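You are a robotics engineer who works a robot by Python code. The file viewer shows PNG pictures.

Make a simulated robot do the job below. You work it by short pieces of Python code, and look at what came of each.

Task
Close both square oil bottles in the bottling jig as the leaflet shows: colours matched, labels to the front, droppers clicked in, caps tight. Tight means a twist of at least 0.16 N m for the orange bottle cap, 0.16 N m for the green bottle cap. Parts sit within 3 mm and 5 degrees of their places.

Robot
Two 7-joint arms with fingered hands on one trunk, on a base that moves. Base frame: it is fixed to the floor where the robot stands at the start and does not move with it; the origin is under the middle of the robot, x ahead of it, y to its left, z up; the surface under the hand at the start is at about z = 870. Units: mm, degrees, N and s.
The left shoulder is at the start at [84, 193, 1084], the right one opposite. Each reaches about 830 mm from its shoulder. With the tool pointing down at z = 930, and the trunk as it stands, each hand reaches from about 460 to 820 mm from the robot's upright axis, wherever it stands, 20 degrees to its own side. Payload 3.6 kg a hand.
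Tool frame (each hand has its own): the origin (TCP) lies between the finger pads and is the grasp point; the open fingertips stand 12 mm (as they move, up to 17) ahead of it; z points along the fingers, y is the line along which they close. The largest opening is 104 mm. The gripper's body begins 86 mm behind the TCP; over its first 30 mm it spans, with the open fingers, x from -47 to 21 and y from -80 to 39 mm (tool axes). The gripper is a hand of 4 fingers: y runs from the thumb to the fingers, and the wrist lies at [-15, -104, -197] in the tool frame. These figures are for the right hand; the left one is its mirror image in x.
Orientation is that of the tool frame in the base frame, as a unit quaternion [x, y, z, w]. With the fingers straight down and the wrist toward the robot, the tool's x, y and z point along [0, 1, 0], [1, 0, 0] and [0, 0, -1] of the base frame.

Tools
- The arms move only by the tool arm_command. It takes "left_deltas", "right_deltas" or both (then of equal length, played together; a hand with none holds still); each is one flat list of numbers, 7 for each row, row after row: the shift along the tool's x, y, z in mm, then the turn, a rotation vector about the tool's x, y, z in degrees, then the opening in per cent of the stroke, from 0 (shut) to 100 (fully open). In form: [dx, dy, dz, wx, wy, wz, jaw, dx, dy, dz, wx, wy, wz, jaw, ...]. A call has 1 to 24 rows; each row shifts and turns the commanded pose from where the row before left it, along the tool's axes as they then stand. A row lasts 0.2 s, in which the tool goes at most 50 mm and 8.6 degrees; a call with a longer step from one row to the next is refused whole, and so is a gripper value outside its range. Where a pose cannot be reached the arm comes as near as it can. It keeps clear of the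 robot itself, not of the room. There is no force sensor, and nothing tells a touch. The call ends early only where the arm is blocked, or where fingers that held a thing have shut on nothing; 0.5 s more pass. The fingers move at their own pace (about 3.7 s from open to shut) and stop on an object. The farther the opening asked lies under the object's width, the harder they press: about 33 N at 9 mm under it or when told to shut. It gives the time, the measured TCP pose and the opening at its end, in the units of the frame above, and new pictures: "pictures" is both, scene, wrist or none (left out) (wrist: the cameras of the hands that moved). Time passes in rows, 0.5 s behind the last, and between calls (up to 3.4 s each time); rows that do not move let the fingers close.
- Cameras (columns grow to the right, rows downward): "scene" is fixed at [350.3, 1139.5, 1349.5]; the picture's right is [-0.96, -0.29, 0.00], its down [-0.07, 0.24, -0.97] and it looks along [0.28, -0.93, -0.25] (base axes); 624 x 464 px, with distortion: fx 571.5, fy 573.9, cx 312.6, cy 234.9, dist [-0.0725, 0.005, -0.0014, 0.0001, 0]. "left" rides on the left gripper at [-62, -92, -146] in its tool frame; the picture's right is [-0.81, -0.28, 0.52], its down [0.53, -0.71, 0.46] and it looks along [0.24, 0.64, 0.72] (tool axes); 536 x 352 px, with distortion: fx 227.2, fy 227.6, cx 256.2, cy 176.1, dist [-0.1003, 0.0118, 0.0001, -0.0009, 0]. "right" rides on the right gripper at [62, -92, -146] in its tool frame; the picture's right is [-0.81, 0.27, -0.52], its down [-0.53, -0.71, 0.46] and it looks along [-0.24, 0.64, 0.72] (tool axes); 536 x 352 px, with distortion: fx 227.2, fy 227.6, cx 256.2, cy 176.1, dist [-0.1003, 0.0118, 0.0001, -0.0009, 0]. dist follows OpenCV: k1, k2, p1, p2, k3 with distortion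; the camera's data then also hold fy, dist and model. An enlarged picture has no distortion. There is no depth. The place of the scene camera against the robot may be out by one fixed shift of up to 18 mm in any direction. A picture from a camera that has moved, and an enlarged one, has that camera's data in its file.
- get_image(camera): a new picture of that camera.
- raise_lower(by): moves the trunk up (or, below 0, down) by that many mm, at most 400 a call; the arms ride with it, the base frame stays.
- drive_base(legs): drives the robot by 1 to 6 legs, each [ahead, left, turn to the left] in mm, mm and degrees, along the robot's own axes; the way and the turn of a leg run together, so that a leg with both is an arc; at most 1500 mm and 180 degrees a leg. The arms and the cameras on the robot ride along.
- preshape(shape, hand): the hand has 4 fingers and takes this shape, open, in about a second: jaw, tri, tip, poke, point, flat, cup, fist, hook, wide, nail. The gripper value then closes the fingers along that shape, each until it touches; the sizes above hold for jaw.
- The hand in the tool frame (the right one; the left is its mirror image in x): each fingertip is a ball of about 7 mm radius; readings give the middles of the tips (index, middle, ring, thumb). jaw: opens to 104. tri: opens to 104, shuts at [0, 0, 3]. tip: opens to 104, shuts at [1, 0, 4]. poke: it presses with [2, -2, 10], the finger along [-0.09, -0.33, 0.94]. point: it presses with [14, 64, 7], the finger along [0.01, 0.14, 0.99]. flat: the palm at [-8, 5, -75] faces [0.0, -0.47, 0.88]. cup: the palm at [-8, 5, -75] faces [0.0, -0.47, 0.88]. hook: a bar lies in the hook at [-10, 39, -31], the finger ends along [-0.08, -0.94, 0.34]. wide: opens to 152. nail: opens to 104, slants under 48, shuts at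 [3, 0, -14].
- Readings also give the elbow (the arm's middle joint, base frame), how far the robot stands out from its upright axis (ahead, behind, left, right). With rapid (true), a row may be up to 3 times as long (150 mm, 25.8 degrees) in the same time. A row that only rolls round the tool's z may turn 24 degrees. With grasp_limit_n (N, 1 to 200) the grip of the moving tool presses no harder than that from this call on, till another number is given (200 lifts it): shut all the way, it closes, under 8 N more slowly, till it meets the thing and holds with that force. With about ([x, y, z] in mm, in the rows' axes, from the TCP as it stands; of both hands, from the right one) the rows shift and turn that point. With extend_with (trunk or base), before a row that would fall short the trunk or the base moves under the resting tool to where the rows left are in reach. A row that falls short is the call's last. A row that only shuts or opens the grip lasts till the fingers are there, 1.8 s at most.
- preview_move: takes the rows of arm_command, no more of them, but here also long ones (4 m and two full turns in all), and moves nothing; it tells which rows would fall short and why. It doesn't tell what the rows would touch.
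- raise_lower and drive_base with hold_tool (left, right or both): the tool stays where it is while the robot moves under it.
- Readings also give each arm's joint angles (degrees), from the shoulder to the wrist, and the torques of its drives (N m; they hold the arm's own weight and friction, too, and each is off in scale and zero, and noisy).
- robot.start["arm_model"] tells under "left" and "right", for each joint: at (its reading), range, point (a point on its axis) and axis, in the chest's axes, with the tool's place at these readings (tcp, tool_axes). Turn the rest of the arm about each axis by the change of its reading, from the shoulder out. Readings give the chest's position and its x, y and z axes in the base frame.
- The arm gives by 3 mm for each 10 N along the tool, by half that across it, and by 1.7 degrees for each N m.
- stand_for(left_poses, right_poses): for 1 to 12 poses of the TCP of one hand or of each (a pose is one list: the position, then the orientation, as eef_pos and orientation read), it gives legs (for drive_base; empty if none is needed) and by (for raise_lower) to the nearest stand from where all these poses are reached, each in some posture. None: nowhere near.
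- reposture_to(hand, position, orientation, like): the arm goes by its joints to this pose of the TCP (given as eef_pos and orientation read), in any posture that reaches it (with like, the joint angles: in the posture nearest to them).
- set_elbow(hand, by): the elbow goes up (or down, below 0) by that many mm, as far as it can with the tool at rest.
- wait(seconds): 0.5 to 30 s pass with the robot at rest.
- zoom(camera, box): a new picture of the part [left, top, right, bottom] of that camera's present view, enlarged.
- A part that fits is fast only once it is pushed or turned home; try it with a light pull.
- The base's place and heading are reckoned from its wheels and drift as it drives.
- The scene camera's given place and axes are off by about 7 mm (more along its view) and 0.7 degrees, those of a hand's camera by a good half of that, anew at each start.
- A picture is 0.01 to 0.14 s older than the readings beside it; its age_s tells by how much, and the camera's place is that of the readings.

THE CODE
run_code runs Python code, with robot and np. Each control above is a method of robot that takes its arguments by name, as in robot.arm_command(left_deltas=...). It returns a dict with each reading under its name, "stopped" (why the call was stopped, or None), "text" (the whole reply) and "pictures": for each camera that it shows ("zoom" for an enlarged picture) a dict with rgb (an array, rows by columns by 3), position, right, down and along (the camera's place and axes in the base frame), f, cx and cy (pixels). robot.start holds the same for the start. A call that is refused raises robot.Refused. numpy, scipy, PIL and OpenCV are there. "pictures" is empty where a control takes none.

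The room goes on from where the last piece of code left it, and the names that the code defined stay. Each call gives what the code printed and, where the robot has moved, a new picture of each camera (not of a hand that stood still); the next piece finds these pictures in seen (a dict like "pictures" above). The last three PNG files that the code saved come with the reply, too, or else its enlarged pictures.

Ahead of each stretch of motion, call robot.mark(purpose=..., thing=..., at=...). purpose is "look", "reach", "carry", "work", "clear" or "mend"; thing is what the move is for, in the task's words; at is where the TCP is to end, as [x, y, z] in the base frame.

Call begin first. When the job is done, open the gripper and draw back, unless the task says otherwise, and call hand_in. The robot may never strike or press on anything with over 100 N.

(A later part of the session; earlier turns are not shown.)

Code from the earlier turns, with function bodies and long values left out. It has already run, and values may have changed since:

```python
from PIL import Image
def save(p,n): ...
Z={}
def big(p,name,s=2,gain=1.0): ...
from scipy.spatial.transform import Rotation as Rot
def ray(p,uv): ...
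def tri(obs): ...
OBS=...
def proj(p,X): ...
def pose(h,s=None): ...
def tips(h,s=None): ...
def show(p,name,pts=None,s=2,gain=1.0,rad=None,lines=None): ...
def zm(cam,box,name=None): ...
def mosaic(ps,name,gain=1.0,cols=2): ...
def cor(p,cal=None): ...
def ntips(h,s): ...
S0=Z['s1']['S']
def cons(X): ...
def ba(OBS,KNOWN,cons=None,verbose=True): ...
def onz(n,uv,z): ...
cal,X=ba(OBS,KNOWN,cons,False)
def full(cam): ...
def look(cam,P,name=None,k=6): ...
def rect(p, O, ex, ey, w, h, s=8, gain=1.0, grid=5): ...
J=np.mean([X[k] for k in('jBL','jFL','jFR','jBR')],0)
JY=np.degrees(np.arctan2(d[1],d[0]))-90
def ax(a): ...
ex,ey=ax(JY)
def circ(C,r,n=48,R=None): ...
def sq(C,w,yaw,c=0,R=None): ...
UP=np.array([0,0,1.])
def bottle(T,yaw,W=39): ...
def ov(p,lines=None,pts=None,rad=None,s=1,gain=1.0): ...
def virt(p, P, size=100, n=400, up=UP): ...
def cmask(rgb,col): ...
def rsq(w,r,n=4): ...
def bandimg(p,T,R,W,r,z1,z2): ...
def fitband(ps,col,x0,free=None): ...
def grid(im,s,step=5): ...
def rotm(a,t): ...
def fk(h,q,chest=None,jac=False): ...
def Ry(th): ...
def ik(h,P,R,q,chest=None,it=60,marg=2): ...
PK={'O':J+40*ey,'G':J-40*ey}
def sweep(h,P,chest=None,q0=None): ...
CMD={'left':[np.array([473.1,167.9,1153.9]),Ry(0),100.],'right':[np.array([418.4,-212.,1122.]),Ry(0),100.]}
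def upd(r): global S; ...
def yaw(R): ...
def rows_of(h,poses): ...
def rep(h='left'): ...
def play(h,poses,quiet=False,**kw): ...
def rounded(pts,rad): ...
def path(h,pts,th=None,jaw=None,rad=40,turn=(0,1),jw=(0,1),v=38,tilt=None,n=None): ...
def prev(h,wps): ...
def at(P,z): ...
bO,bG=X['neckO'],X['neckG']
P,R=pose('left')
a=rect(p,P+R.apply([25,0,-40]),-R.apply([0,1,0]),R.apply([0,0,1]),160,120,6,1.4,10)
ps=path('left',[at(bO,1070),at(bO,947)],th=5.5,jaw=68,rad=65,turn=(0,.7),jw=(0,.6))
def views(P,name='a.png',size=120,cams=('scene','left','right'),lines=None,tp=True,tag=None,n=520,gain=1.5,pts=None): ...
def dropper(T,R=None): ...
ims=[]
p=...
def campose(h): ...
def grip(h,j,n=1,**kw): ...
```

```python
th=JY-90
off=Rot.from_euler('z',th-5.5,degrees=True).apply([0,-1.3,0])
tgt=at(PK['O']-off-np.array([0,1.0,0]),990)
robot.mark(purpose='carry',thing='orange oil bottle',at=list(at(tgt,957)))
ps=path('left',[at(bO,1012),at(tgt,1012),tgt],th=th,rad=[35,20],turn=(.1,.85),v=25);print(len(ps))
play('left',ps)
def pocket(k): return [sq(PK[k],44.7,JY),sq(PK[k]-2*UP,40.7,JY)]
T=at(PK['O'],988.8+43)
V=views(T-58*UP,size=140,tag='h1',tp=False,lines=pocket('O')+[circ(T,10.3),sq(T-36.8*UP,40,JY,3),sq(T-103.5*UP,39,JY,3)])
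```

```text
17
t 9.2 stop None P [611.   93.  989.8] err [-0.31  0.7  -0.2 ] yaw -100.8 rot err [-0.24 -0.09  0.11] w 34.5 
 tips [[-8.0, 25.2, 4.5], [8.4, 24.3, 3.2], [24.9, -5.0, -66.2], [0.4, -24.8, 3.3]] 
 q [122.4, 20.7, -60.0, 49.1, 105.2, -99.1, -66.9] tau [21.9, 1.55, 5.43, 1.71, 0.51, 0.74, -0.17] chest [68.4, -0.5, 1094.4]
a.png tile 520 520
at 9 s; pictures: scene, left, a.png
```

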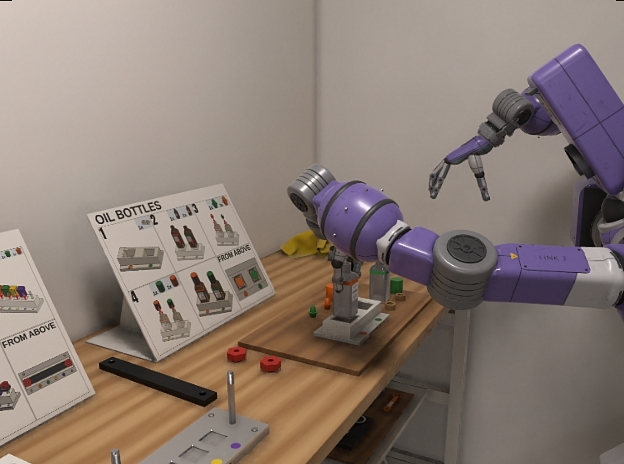

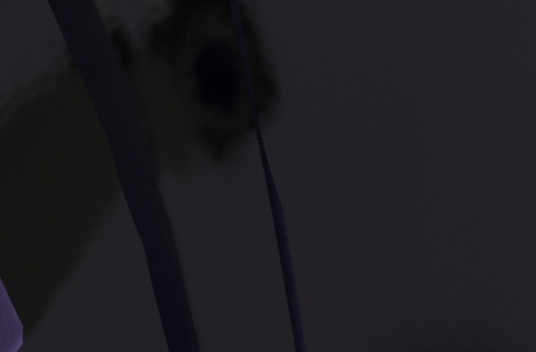

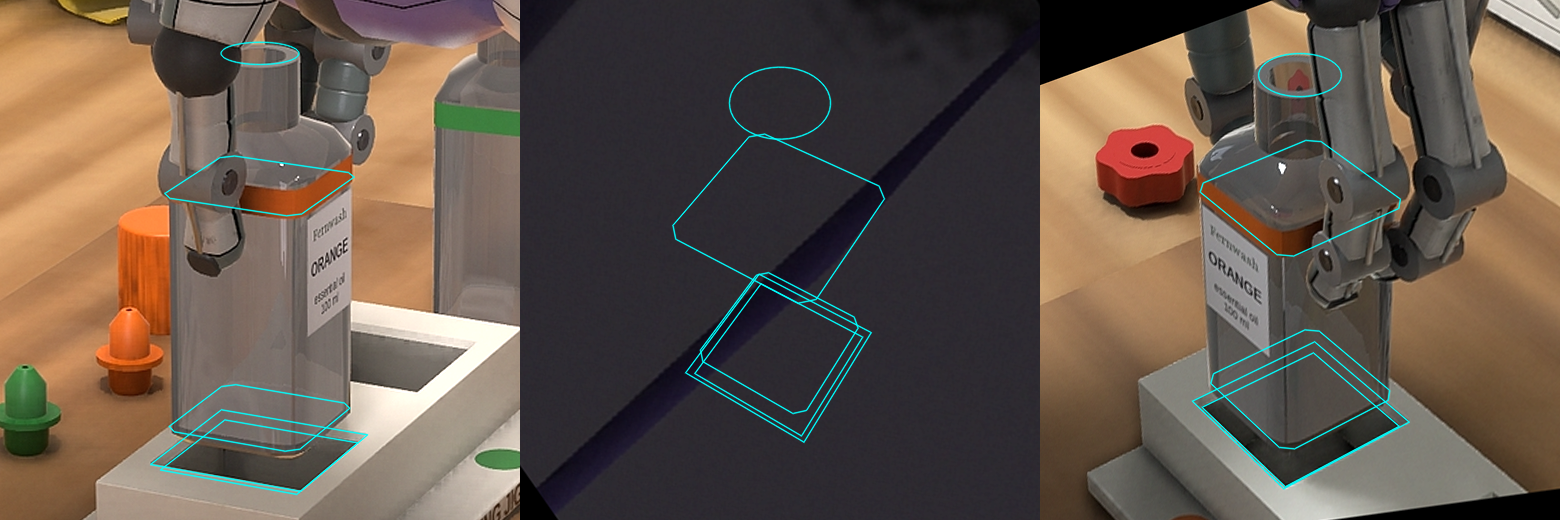

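```python
tgt=tgt+np.array([.3,-.5,0])
play('left',path('left',[at(tgt,985),at(tgt,957)],rad=3,v=9))
T=at(PK['O'],998.8)
V=views(T-50*UP,size=130,tag='h2',cams=('scene','right'),tp=False,lines=pocket('O')+[circ(T,10.3),sq(T-36.8*UP,40,JY,3)],n=700)
```

```text
t 10.7 stop None P [610.9  91.9 956.7] err [-0.71  0.1  -0.3 ] yaw -100.7 rot err [-0.24 -0.09  0.23] w 34.5 
 tips [[-8.6, 23.9, 4.1], [8.4, 24.3, 3.2], [24.9, -5.0, -66.2], [1.6, -24.5, 2.4]] 
 q [118.6, 21.6, -59.9, 51.4, 103.9, -96.5, -67.7] tau [20.54, 1.16, 5.02, 2.51, 0.4, 0.86, -0.15] chest [68.2, -0.3, 1094.5]
a.png tile 700 700
at 11 s; pictures: scene, left
```

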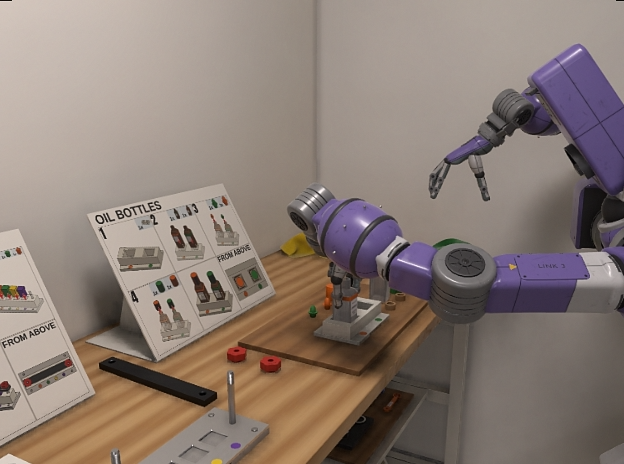

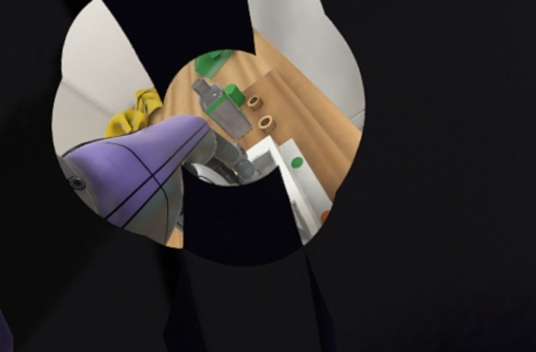

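View /workdir/runs/start0/a.png

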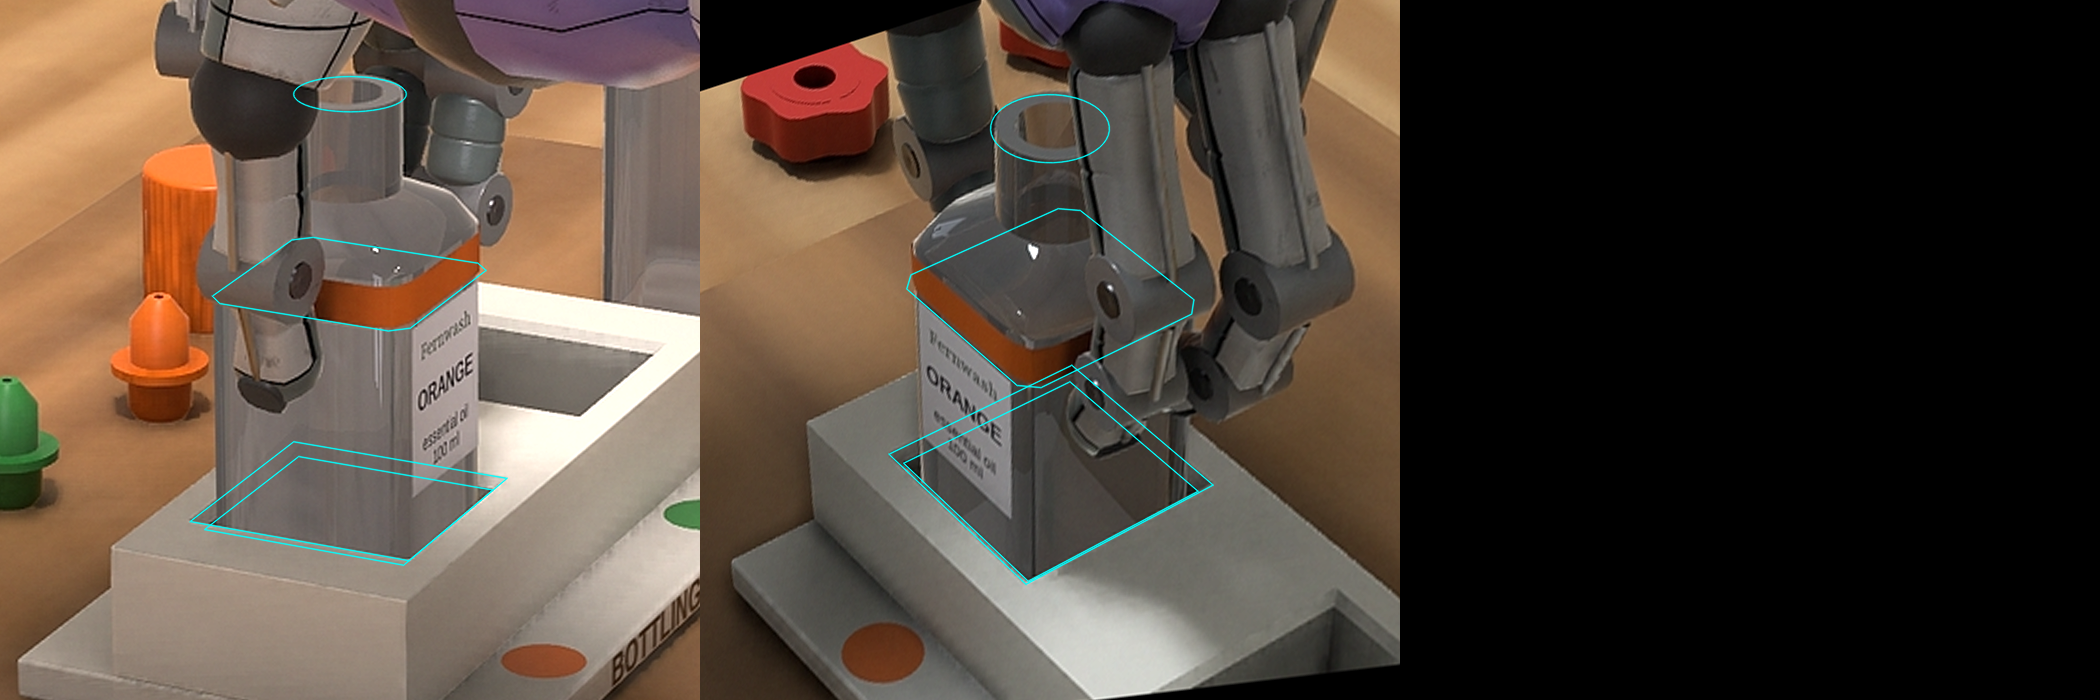

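```python
p=look('left',bG-50*UP,None,4);print(p['position']);big(p,'b.png',2,1.3)
# pocket floor depth from the first pictures
for n,sg,k,rows in(('lpk1',1,'O',(166-198)/6),('rpk1',1,'O',(178-198)/6),('lpk-1',-1,'G',(562-594)/6),('rpk-1',-1,'G',(573-594)/6)):
    o=cor(Z[n])['position'];a=(o-PK[k])@ex;b=-rows;t=(20.4-a)/(b-a);print(o[2]+(J[2]-o[2])*t)
```

```text
[ 566.1  194.8 1103.2]
894.1473716969538
893.3450235668392
894.1473716969538
893.6122441077748
at 11 s; pictures: b.png
```

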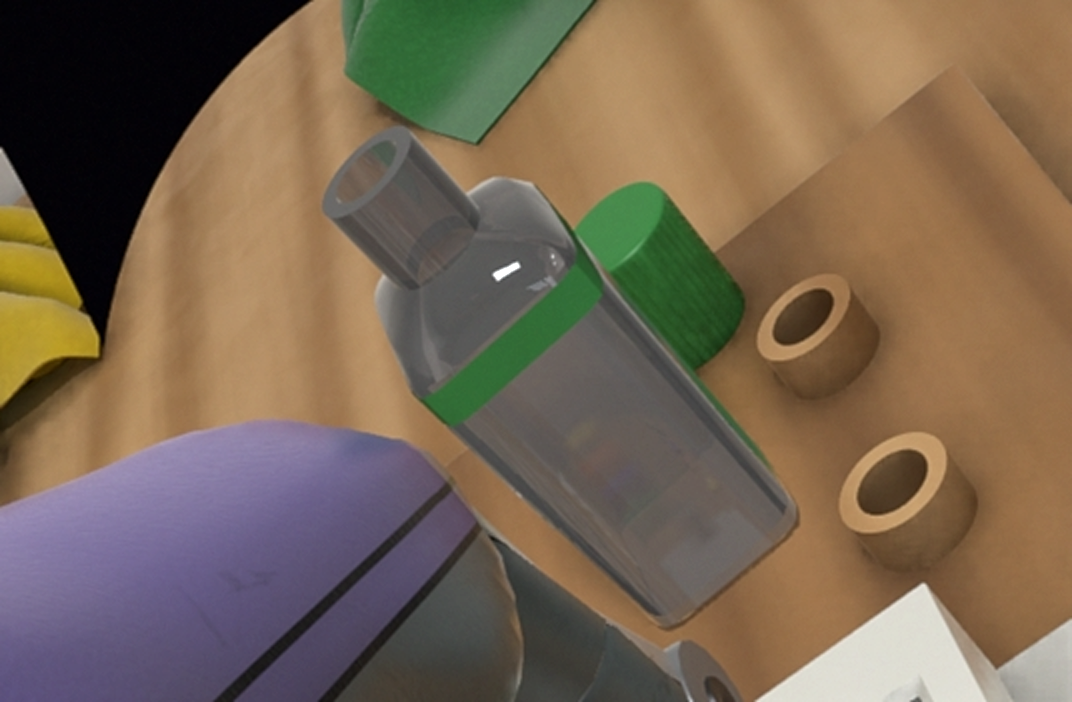

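```python
def mosaic(ps,name,gain=1.0,cols=2):
    cols=min(cols,len(ps));H=max(p['rgb'].shape[0] for p in ps);W=max(p['rgb'].shape[1] for p in ps)
    rows=(len(ps)+cols-1)//cols
    im=np.zeros((H*rows,W*cols,3),np.uint8)
    for i,p in enumerate(ps):
        a=np.clip(p['rgb'].astype(float)*gain,0,255).astype(np.uint8)
        im[H*(i//cols):H*(i//cols)+a.shape[0],W*(i%cols):W*(i%cols)+a.shape[1]]=a
    Image.fromarray(im).save(name)
robot.mark(purpose='clear',thing='orange oil bottle',at=list(at(tgt,957)))
grip('left',62,quiet=True)
g=at(bG,947)+[.3,-.6,0]
robot.mark(purpose='reach',thing='green oil bottle',at=list(g))
ps=path('left',[at(tgt,1055),at(g,1055),g],th=-94.8,jaw=66,rad=[45,50],turn=(.2,.7),v=32);print(len(ps))
play('left',ps)
V=views(bG-45*UP,size=130,tag='g3',lines=[circ(bG,10.3),sq(bG-36.8*UP,40,-4.8,3)])
```

```text
14
t 15.2 stop None P [ 582.7 -120.3  945.7] err [-0.15 -0.43 -1.3 ] yaw -95.0 rot err [ 0.    0.11 -0.24] w 70.2 
 tips [[-8.3, 40.2, 4.3], [8.4, 40.4, 3.5], [25.5, -6.7, -56.3], [0.2, -41.4, 2.8]] 
 q [121.8, 1.1, -71.1, 50.7, 103.5, -77.8, -47.0] tau [20.51, 0.8, 5.31, 1.49, 0.31, 0.94, -0.17] chest [68.3, -0.4, 1094.0]
at 15 s; pictures: scene, left, a.png
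```

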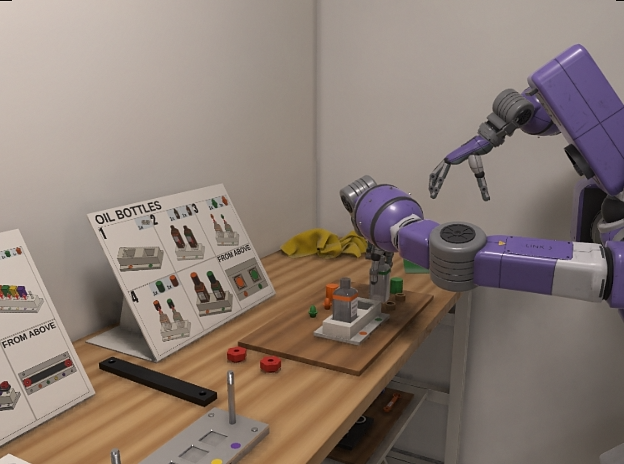

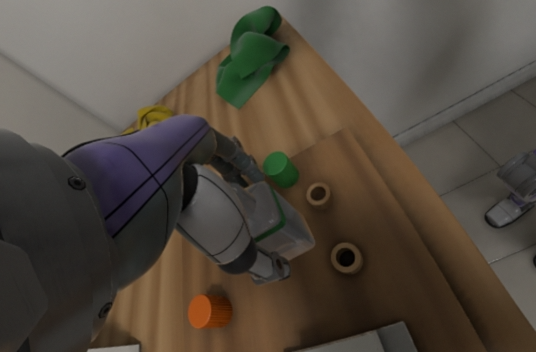

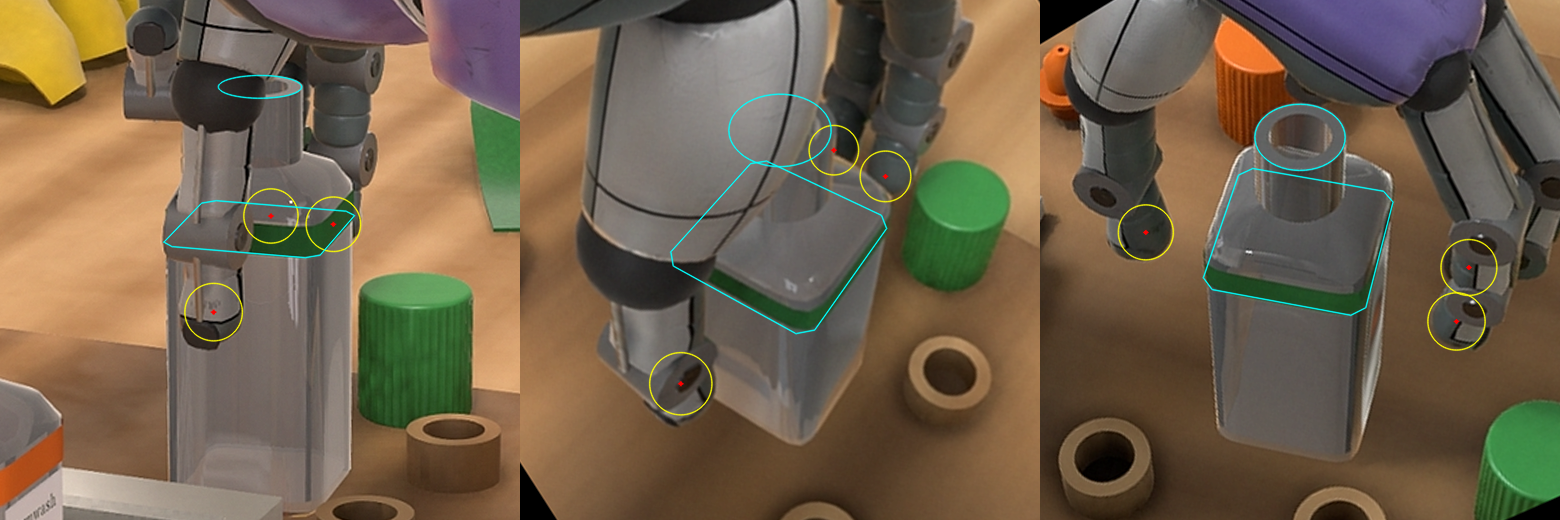

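```python
for nm in('capO','capG','ring1','jFR'): look('left',X[nm],'l3'+nm,5)
grip('left',30,grasp_limit_n=20)
th=JY+90
tgt=at(PK['G'],990)+[0,0,0]
robot.mark(purpose='carry',thing='green oil bottle',at=list(at(tgt,957)))
ps=path('left',[at(g,1010),at(tgt,1010),tgt],th=th,rad=[35,18],turn=(.22,.95),v=25);print(len(ps))
play('left',ps)
T=at(PK['G'],988.8+43)
V=views(T-58*UP,size=140,tag='h3',tp=False,lines=pocket('G')+[circ(T,10.3),sq(T-36.8*UP,39.3,JY,3),sq(T-103.5*UP,38.5,JY,3)])
```

```text
t 16.7 stop None P [ 582.8 -120.4  945.8] err [-0.05 -0.53 -1.2 ] yaw -95.0 rot err [ 0.    0.11 -0.24] w 34.4 
 tips [[-8.3, 24.5, 3.6], [8.0, 24.2, 2.9], [24.9, -7.6, -60.7], [0.3, -25.1, 3.0]] 
 q [121.8, 1.1, -71.1, 50.7, 103.5, -77.8, -47.0] tau [20.95, 1.08, 5.61, 1.09, 0.38, 0.84, -0.17] chest [68.4, -0.5, 1094.0]
26
t 22.9 stop None P [595.6  15.5 990.6] err [0.66 0.39 0.6 ] yaw 79.2 rot err [0.01 0.11 0.11] w 34.2 
 tips [[-8.3, 24.5, 3.6], [8.8, 23.7, 3.3], [24.6, -3.9, -65.5], [1.0, -26.4, 3.4]] 
 q [142.8, -4.4, -104.0, 54.3, 86.8, -114.8, 129.4] tau [20.13, 2.93, 4.44, -3.62, -0.48, -0.45, -0.18] chest [68.4, -0.4, 1094.3]
at 23 s; pictures: scene, left, a.png
```

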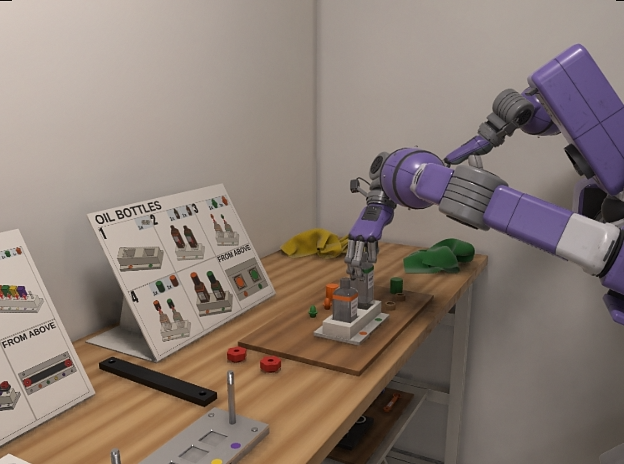

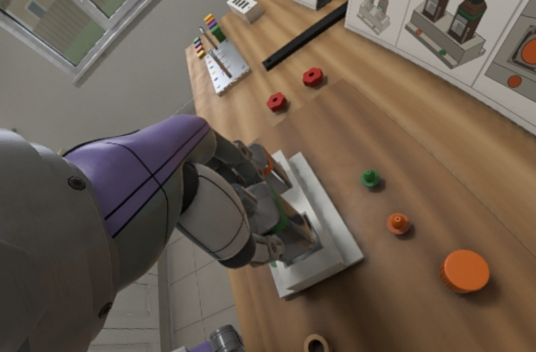

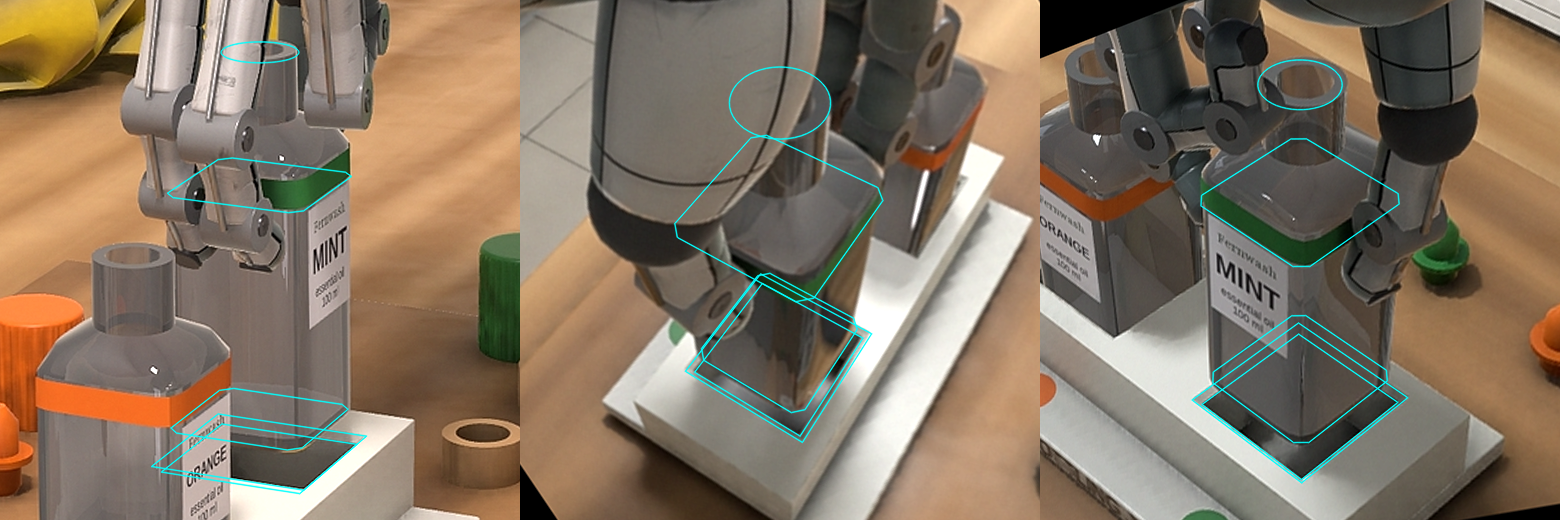

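```python
for nm in('capO','dropG','dropO','jBR'): look('left',X[nm],'l4'+nm,5)
play('left',path('left',[at(tgt,984),at(tgt,955.5)],rad=3,v=9))
T=at(PK['G'],998.8)
V=views(T-50*UP,size=130,tag='h4',tp=False,lines=pocket('G')+[circ(T,10.3),sq(T-36.8*UP,39.3,JY,3),circ(at(PK['O'],998.8),10.3)])
ims=[ov(Z['l4'+nm],[circ(X[nm]-1*UP,15)] if nm[0]=='c' else None,X[nm],gain=1.4) for nm in('capO','dropG','dropO','jBR')]+[ov(Z['l3'+nm],[circ(X[nm]-1*UP,15)] if nm[0]=='c' else None,X[nm],gain=1.4) for nm in('capO','capG','ring1','jFR')]
mosaic(ims,'b.png',cols=3)
```

```text
t 24.5 stop None P [594.6  14.4 955.8] err [-0.34 -0.71  0.3 ] yaw 79.2 rot err [0.12 0.1  0.11] w 33.7 
 tips [[-8.3, 24.5, 3.6], [9.3, 24.0, 4.2], [24.6, -3.9, -65.5], [1.0, -26.4, 3.4]] 
 q [137.8, -3.5, -101.6, 56.7, 82.3, -114.5, 132.2] tau [18.14, 0.86, 4.77, -2.49, -0.05, 0.49, -0.21] chest [67.2, -0.1, 1095.3]
at 24 s; pictures: scene, left, a.png, b.png
```

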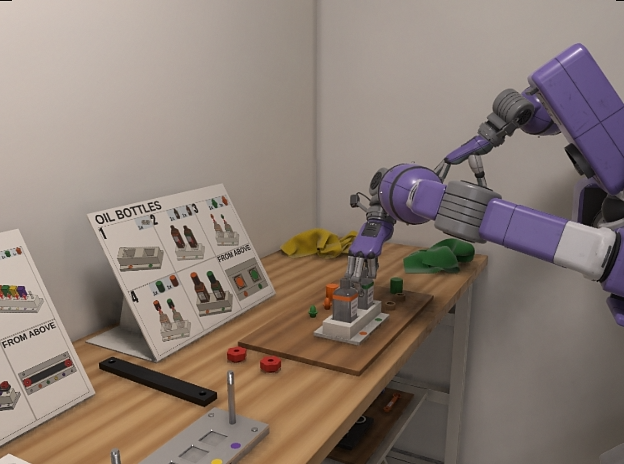

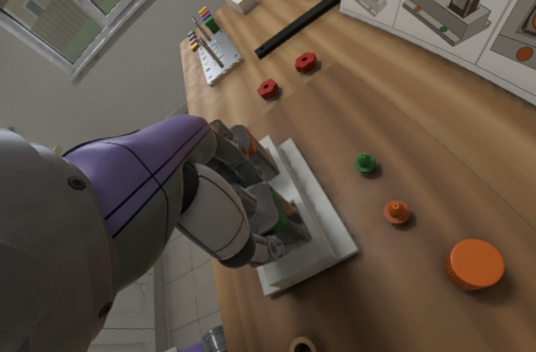

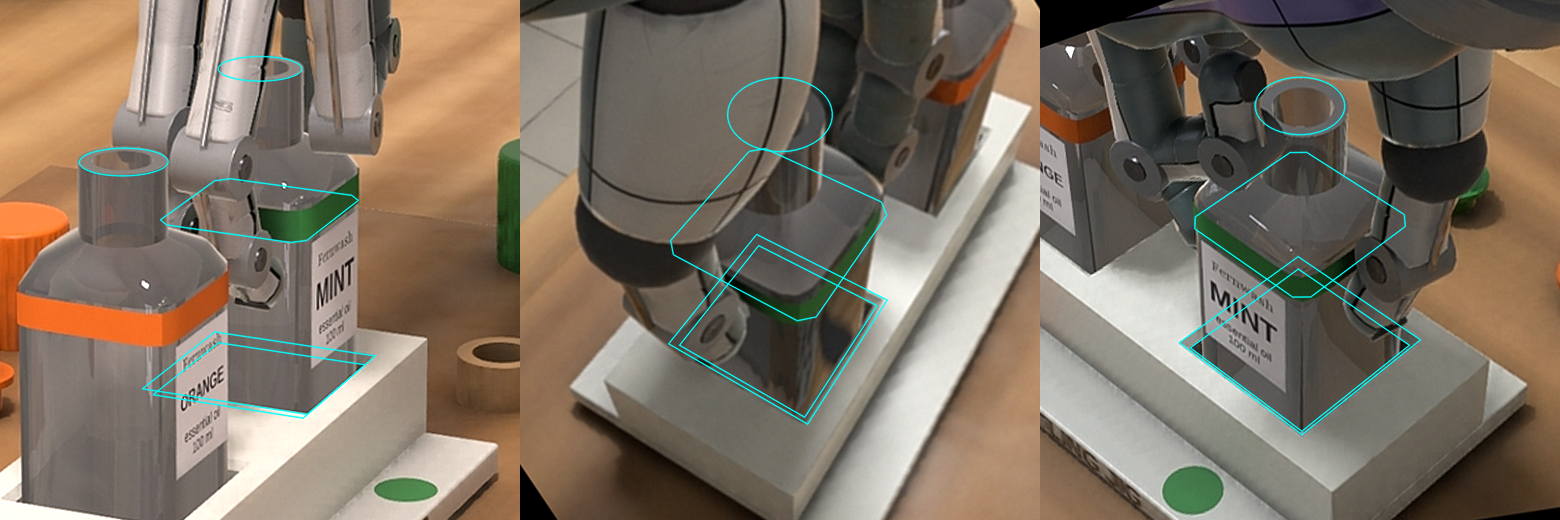

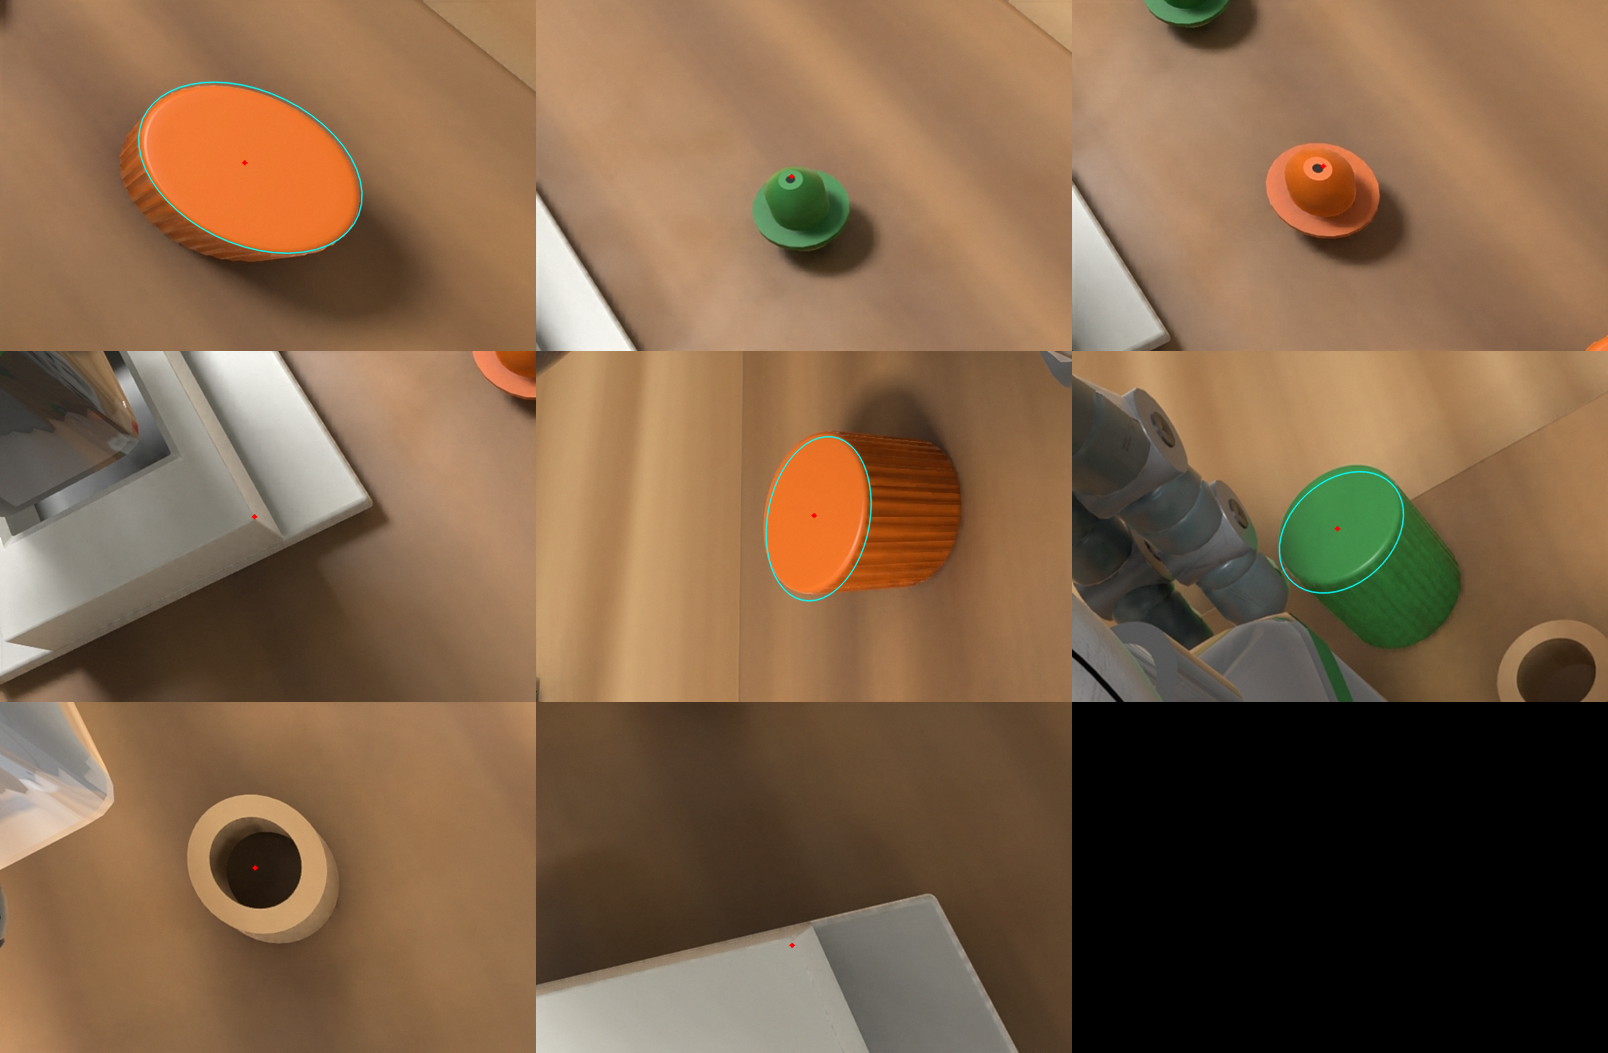

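```python
P,R=pose('left')
p=look('right',P+R.apply([0,-30,-90]),None,1.8)
a=rect(p,P+R.apply([5,-40,-100]),-R.apply([0,1,0]),R.apply([0,0,1]),260,260,3,1.6,20)
p=look('scene',P+R.apply([0,-30,-110]),None,3.5)
b=rect(p,P+R.apply([0,-92,-100]),R.apply([1,0,0]),R.apply([0,0,1]),260,260,3,1.4,20)
mosaic([a,b],'a.png')
OBS['dropG']+=[('l2dropG',(254,155.5)),('l4dropG',(790.5-536,179.5))]
OBS['dropO']+=[('l2dropO',(1055.5-536,152.5)),('l4dropO',(1317.5-1072,168.5))]
OBS['capO']+=[('l4capO',(245,163)),('l3capO',(813-536,511-351))]
OBS['capG']+=[('l3capG',(1338-1072,522-351))]
OBS['ring1']+=[('l3ring1',(255,862-702))]
OBS['jBL']+=[('l2jBL',(251,517-351))]
for k in('dropG','dropO','capO','capG'):print(k,tri([(cor(Z[n]),uv) for n,uv in OBS[k]]))
```

```text
dropG (array([698.13,  25.09, 909.25]), array([0.58, 0.97, 0.57, 0.67, 0.58]))
dropO (array([682.04, -29.92, 909.27]), array([0.19, 0.25, 0.91, 0.86, 0.74]))
capO (array([687.7 , -92.62, 916.67]), array([0.27, 0.36, 0.14, 0.5 ]))
capG (array([ 552.99, -184.5 ,  917.04]), array([0.4 , 0.5 , 0.05, 0.88]))
at 24 s; pictures: a.png
```

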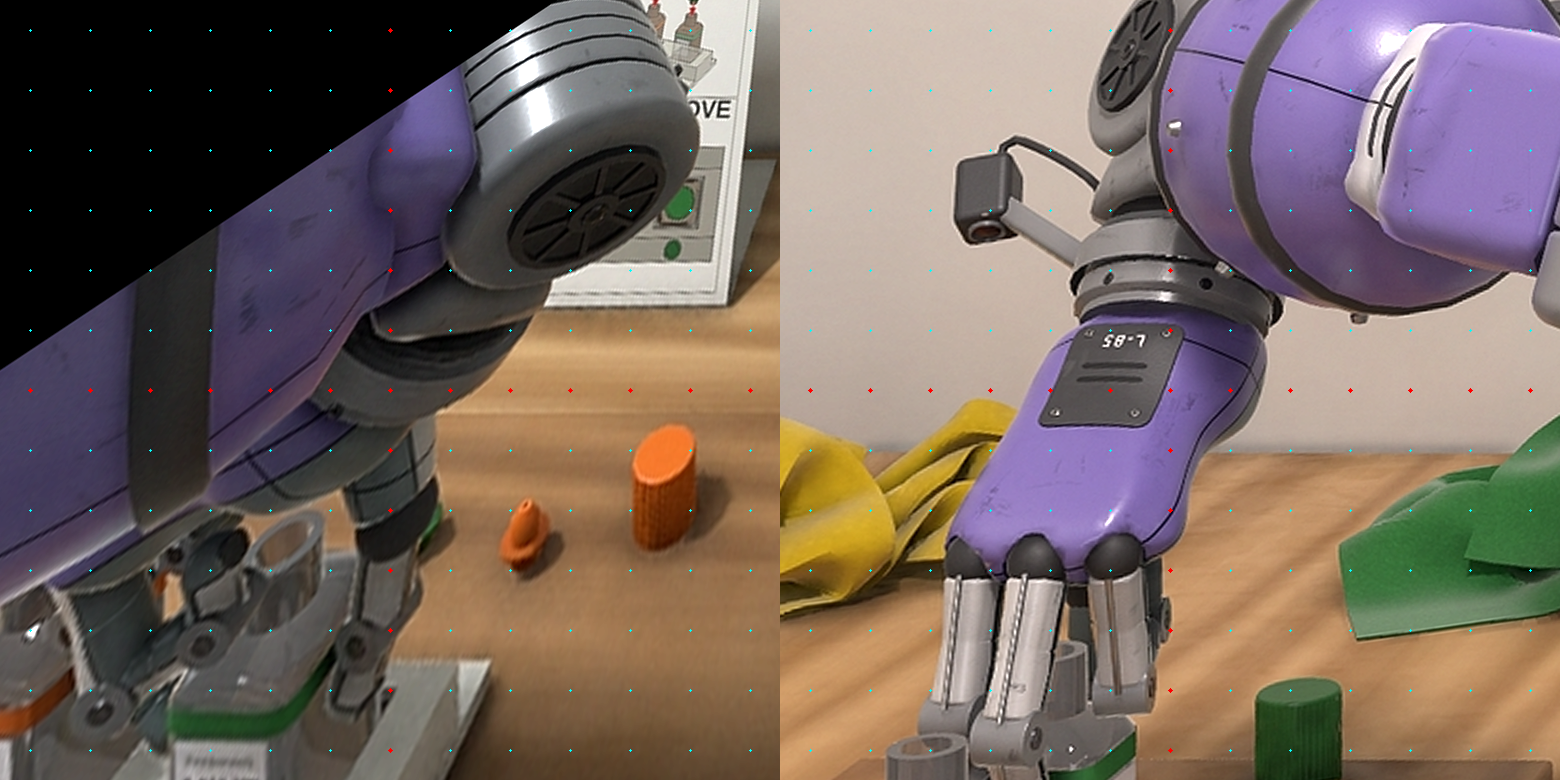

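```python
dO=np.array([682.2,-30.1,909.3]);dG=np.array([698.3,25.1,909.3])
robot.mark(purpose='clear',thing='green oil bottle',at=list(CMD['left'][0]))
grip('left',48,quiet=True)
th=-35;g=at(dO,905.7)-1.7*ax(th)[0]
robot.mark(purpose='reach',thing='orange dropper',at=list(g))
ps=path('left',[at(tgt,1050),at(g,1050),g],th=th,jaw=24,rad=[28,40],turn=(.21,.66),jw=(.3,.7),v=30);print(len(ps))
for p in ps[:8]:print(p[0],round(yaw(p[1])),round(p[2]))
play('left',ps)
V=views(dO-6*UP,size=75,tag='g4',lines=dropper(dO))
```

```text
22
[594.94  15.11 965.29] 79 48
[594.94  15.11 984.88] 79 48
[ 594.94   15.11 1014.26] 79 48
[ 596.12   14.51 1032.8 ] 73 48
[ 601.1    11.94 1042.91] 65 48
[ 608.51    8.12 1048.04] 57 47
[ 616.27    4.13 1049.84] 49 45
[ 623.72    0.29 1050.  ] 41 43
t 30.6 stop None P [680.8 -26.9 904.4] err [-0.01  2.22 -1.3 ] yaw -35.0 rot err [ 0.11 -0.2   0.03] w 24.0 
 tips [[-7.6, 20.2, 3.5], [8.9, 20.2, 4.4], [24.7, -7.4, -55.9], [0.7, -20.7, 3.1]] 
 q [126.1, 14.7, -91.1, 64.3, 81.5, -54.9, 18.1] tau [20.88, 0.65, 6.3, -1.17, -0.08, 1.17, -0.17] chest [67.9, 0.2, 1095.0]
at 31 s; pictures: scene, left, a.png
```

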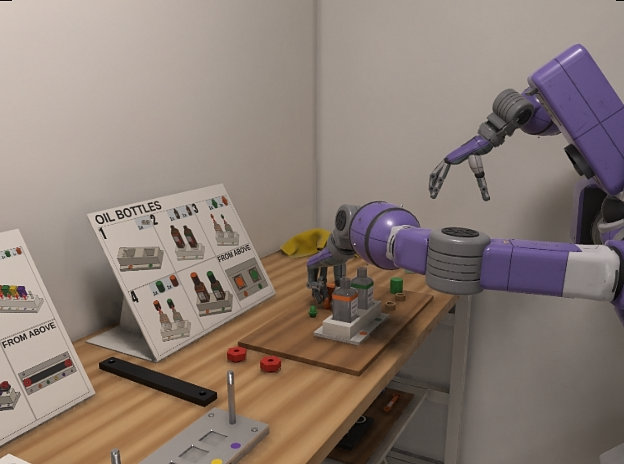

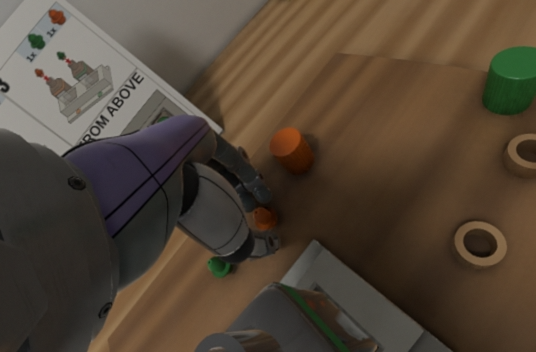

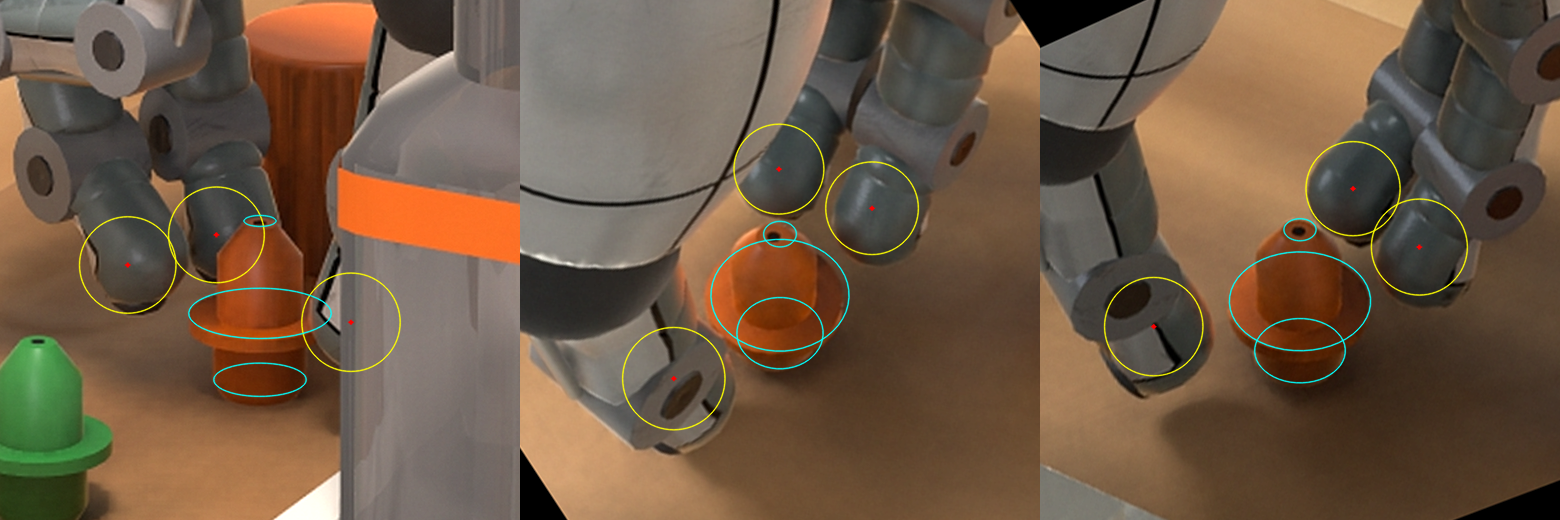

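```python
rowsC=[]
for n in ['l1','lg1','lg2','lh1','lg3','lh3','lh4','lg4']:
    p=Z[n];P,R=pose('left',p['S']);s=p['S']
    M=np.c_[p['right'],p['down'],p['along']]
    Pf,Rf=fk('left',s['left_joint angles'],(np.array(s['chest position']),np.array(s['chest axes']).T))
    a=R.inv().apply(p['position']-P);rowsC.append(a)
    print(n,a,Rf.T@(p['position']-Pf),np.degrees((R.inv()*Rot.from_matrix(M)).as_rotvec()),s['robot x, y, heading'])
print(np.mean(rowsC,0))
for n in ['r1','rg1','rh1','rg3','rh3','rh4','rg4']:print(Z[n]['position'],Z[n]['along']*100,Z[n]['S']['right_eef_pos'])
```

```text
l1 [ -63.2  -91.5 -144.7] [ -62.51  -92.34 -146.13] [ -33.43  -48.13 -142.47] [0.5, 2.4, 0.1]
lg1 [ -62.92  -93.   -146.41] [ -61.36  -93.03 -146.07] [ -33.36  -48.13 -142.57] [0.5, 2.4, 0.1]
lg2 [ -62.92  -93.   -146.51] [ -62.24  -93.28 -146.47] [ -33.34  -48.12 -142.61] [0.5, 2.4, 0.1]
lh1 [ -61.38  -92.64 -146.3 ] [ -62.39  -93.59 -146.9 ] [ -33.23  -48.13 -142.53] [0.5, 2.4, 0.1]
lg3 [ -63.52  -91.88 -146.68] [ -64.42  -93.05 -146.94] [ -33.38  -48.2  -142.49] [0.5, 2.4, 0.1]
lh3 [ -61.1   -91.97 -144.5 ] [ -61.22  -92.07 -145.8 ] [ -33.36  -48.29 -142.35] [0.5, 2.4, 0.1]
lh4 [ -61.56  -91.58 -146.6 ] [ -62.2   -91.54 -146.43] [ -33.31  -48.18 -142.59] [0.5, 2.4, 0.1]
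lg4 [ -64.58  -93.32 -146.1 ] [ -62.85  -93.72 -145.85] [ -33.39  -48.32 -142.55] [0.5, 2.4, 0.1]
[ -62.65  -92.36 -145.98]
[ 325.9 -149.8 1269.5] [ 64.43 -24.46 -72.46] [418.4, -212.0, 1122.0]
[ 326.  -149.8 1269.4] [ 64.42 -24.45 -72.48] [418.5, -212.0, 1121.9]
[ 326.2 -150.  1269.4] [ 64.41 -24.44 -72.48] [418.6, -212.1, 1122.0]
[ 325.9 -149.8 1269.5] [ 64.44 -24.45 -72.46] [418.4, -212.0, 1122.1]
[ 326.1 -149.9 1269.5] [ 64.42 -24.46 -72.47] [418.6, -212.1, 1122.0]
[ 325.6 -149.5 1269.6] [ 64.45 -24.5  -72.43] [418.2, -211.8, 1122.2]
[ 326.  -149.8 1269.5] [ 64.44 -24.46 -72.46] [418.5, -212.0, 1122.1]
at 31 s; pictures: none, as the robot has not moved
```

```python
c0=cor(Z['l1']);P0_,R0_=pose('left',S0)
CT=dict(position=R0_.inv().apply(c0['position']-P0_),**{k:R0_.inv().apply(c0[k]) for k in('right','down','along')})
def intool(p): return {**p,**CT,'cam':'v'}
NT=np.array([[-8.4,20,3.7],[8.6,20,3.7],[.6,-20.5,3.1]])
p=intool(Z['lg4']);v=virt(p,[0,2,3],60,720,up=-UP)
def tdrop(T): 
    T=np.array(T,float);return [circ(T,2.3),circ(T+14.2*UP,10.3)]
a=ov(v,tdrop([0,1.7,-4]),NT,7,gain=1.8)
b=ov(virt(Z['rg4'],dO-6*UP,60,720),dropper(dO)[:2],CMD['left'][0]+CMD['left'][1].apply(NT),7,gain=1.8)
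c=ov(virt(Z['sg4'],dO-6*UP,60,720),dropper(dO)[:2],CMD['left'][0]+CMD['left'][1].apply(NT),7,gain=1.8)
mosaic([a,b,c],'a.png')
```

```text
at 31 s; pictures: a.png
```

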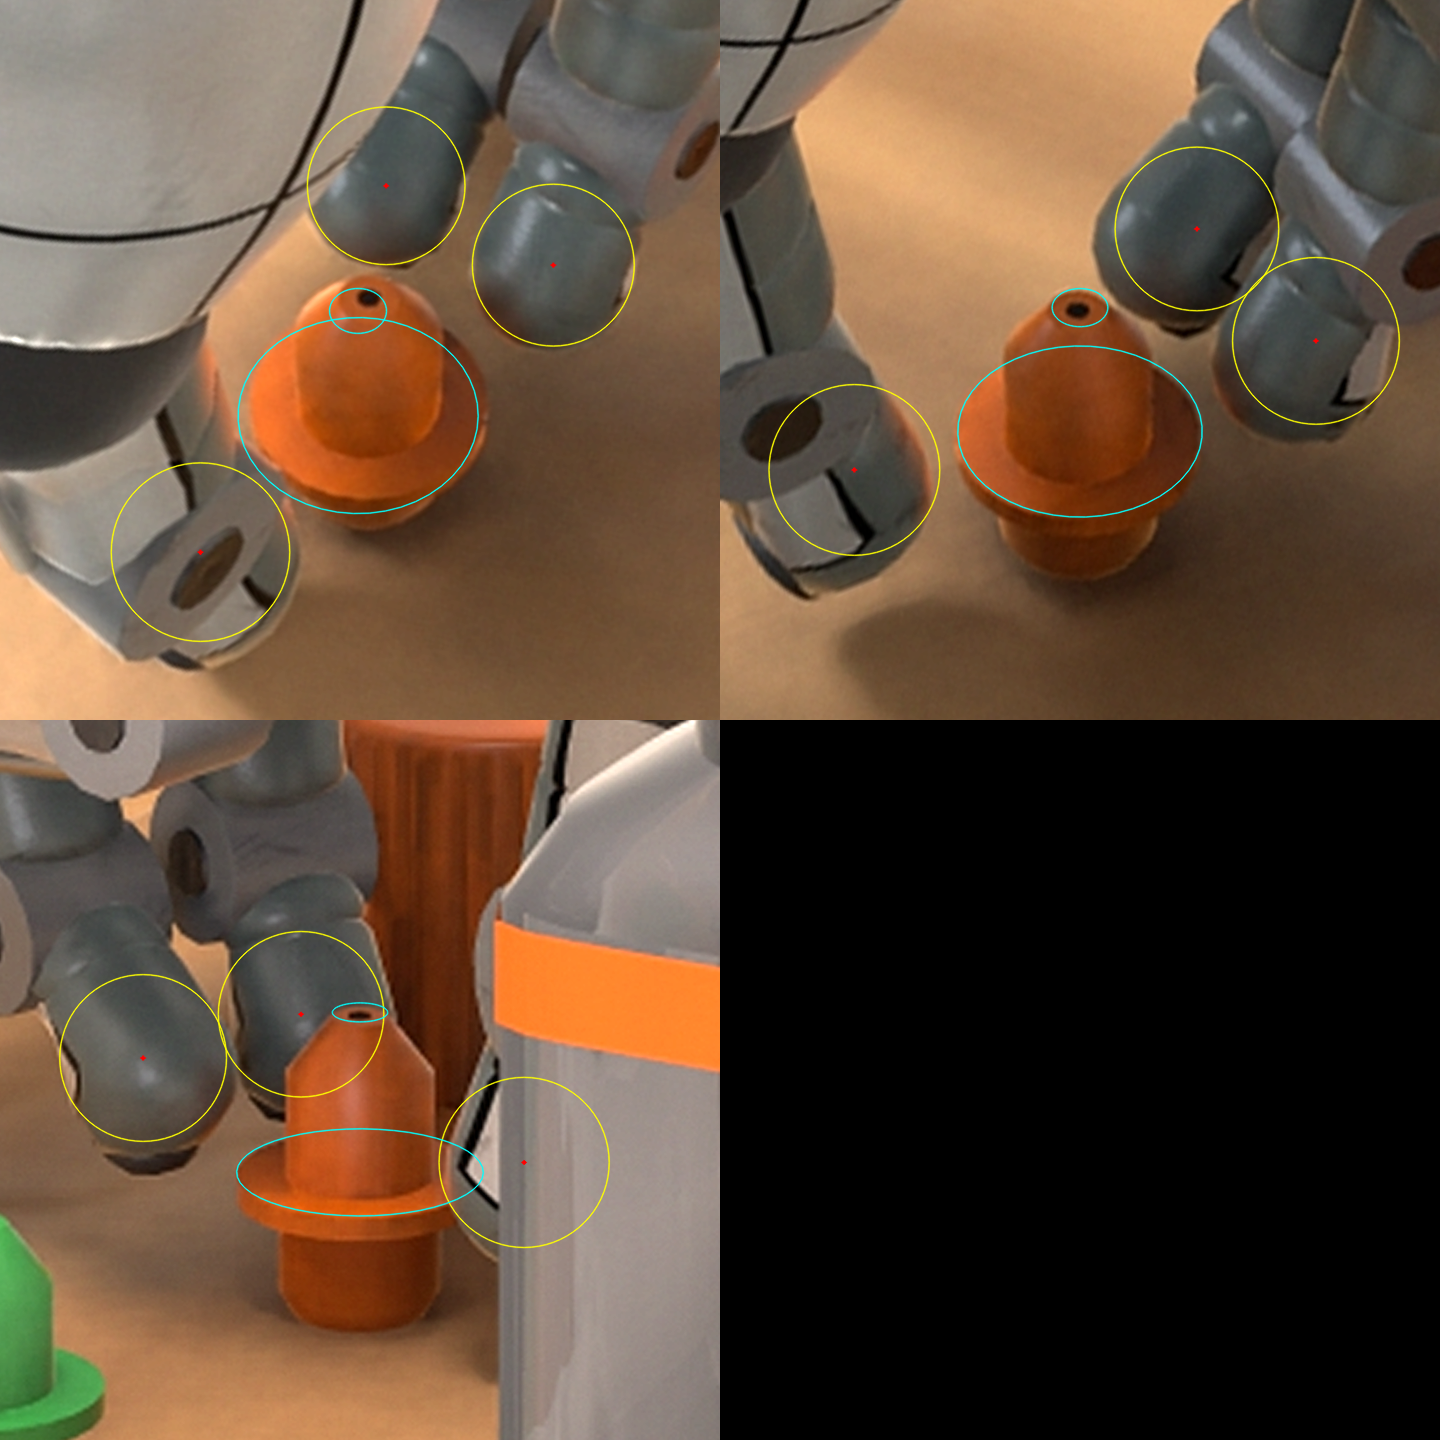

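```python
g=g+[.8,-1.1,.5]
play('left',[(g,Ry(th),19),(g,Ry(th),0)],grasp_limit_n=10)
def tviews(P,Tt,name='a.png',size=60,lines=None,tag='t',n=520,gain=1.8,tl=None):
    out={};ims=[]
    for c in('scene','left','right'):
        f=cor(full(c));D=np.linalg.norm(P-f['position']);H=f['rgb'].shape[0]
        p=look(c,P,c[0]+tag,float(np.clip(H/(size*1.3*f['f']/D),1,12)))
        if c=='left':
            v=virt(intool(p),CMD['left'][1].inv().apply(P-CMD['left'][0]),size,n,up=-UP);ims.append(ov(v,tl if tl is not None else tdrop(Tt),gain=gain))
        else:
            v=virt(p,P,size,n);ims.append(ov(v,lines,gain=gain))
        out[c[0]]=v
    mosaic(ims,name,cols=3);return out
V=tviews(dO-8*UP,[0,1.7,-3.8],lines=dropper(dO),tag='g5')
```

```text
t 32.3 stop None P [681.3 -30.5 905.5] err [-0.31 -0.28 -0.7 ] yaw -35.0 rot err [ 0.   -0.26  0.03] w 6.3 
 tips [[-8.8, 7.1, 3.7], [9.3, 11.5, 5.4], [25.3, -6.7, -59.8], [0.1, -11.1, 1.8]] 
 q [126.1, 14.3, -91.0, 63.7, 81.6, -55.0, 17.8] tau [20.87, 1.57, 5.96, -1.2, -0.12, 0.96, -0.18] chest [67.8, 0.1, 1095.0]
at 32 s; pictures: scene, left, a.png
```

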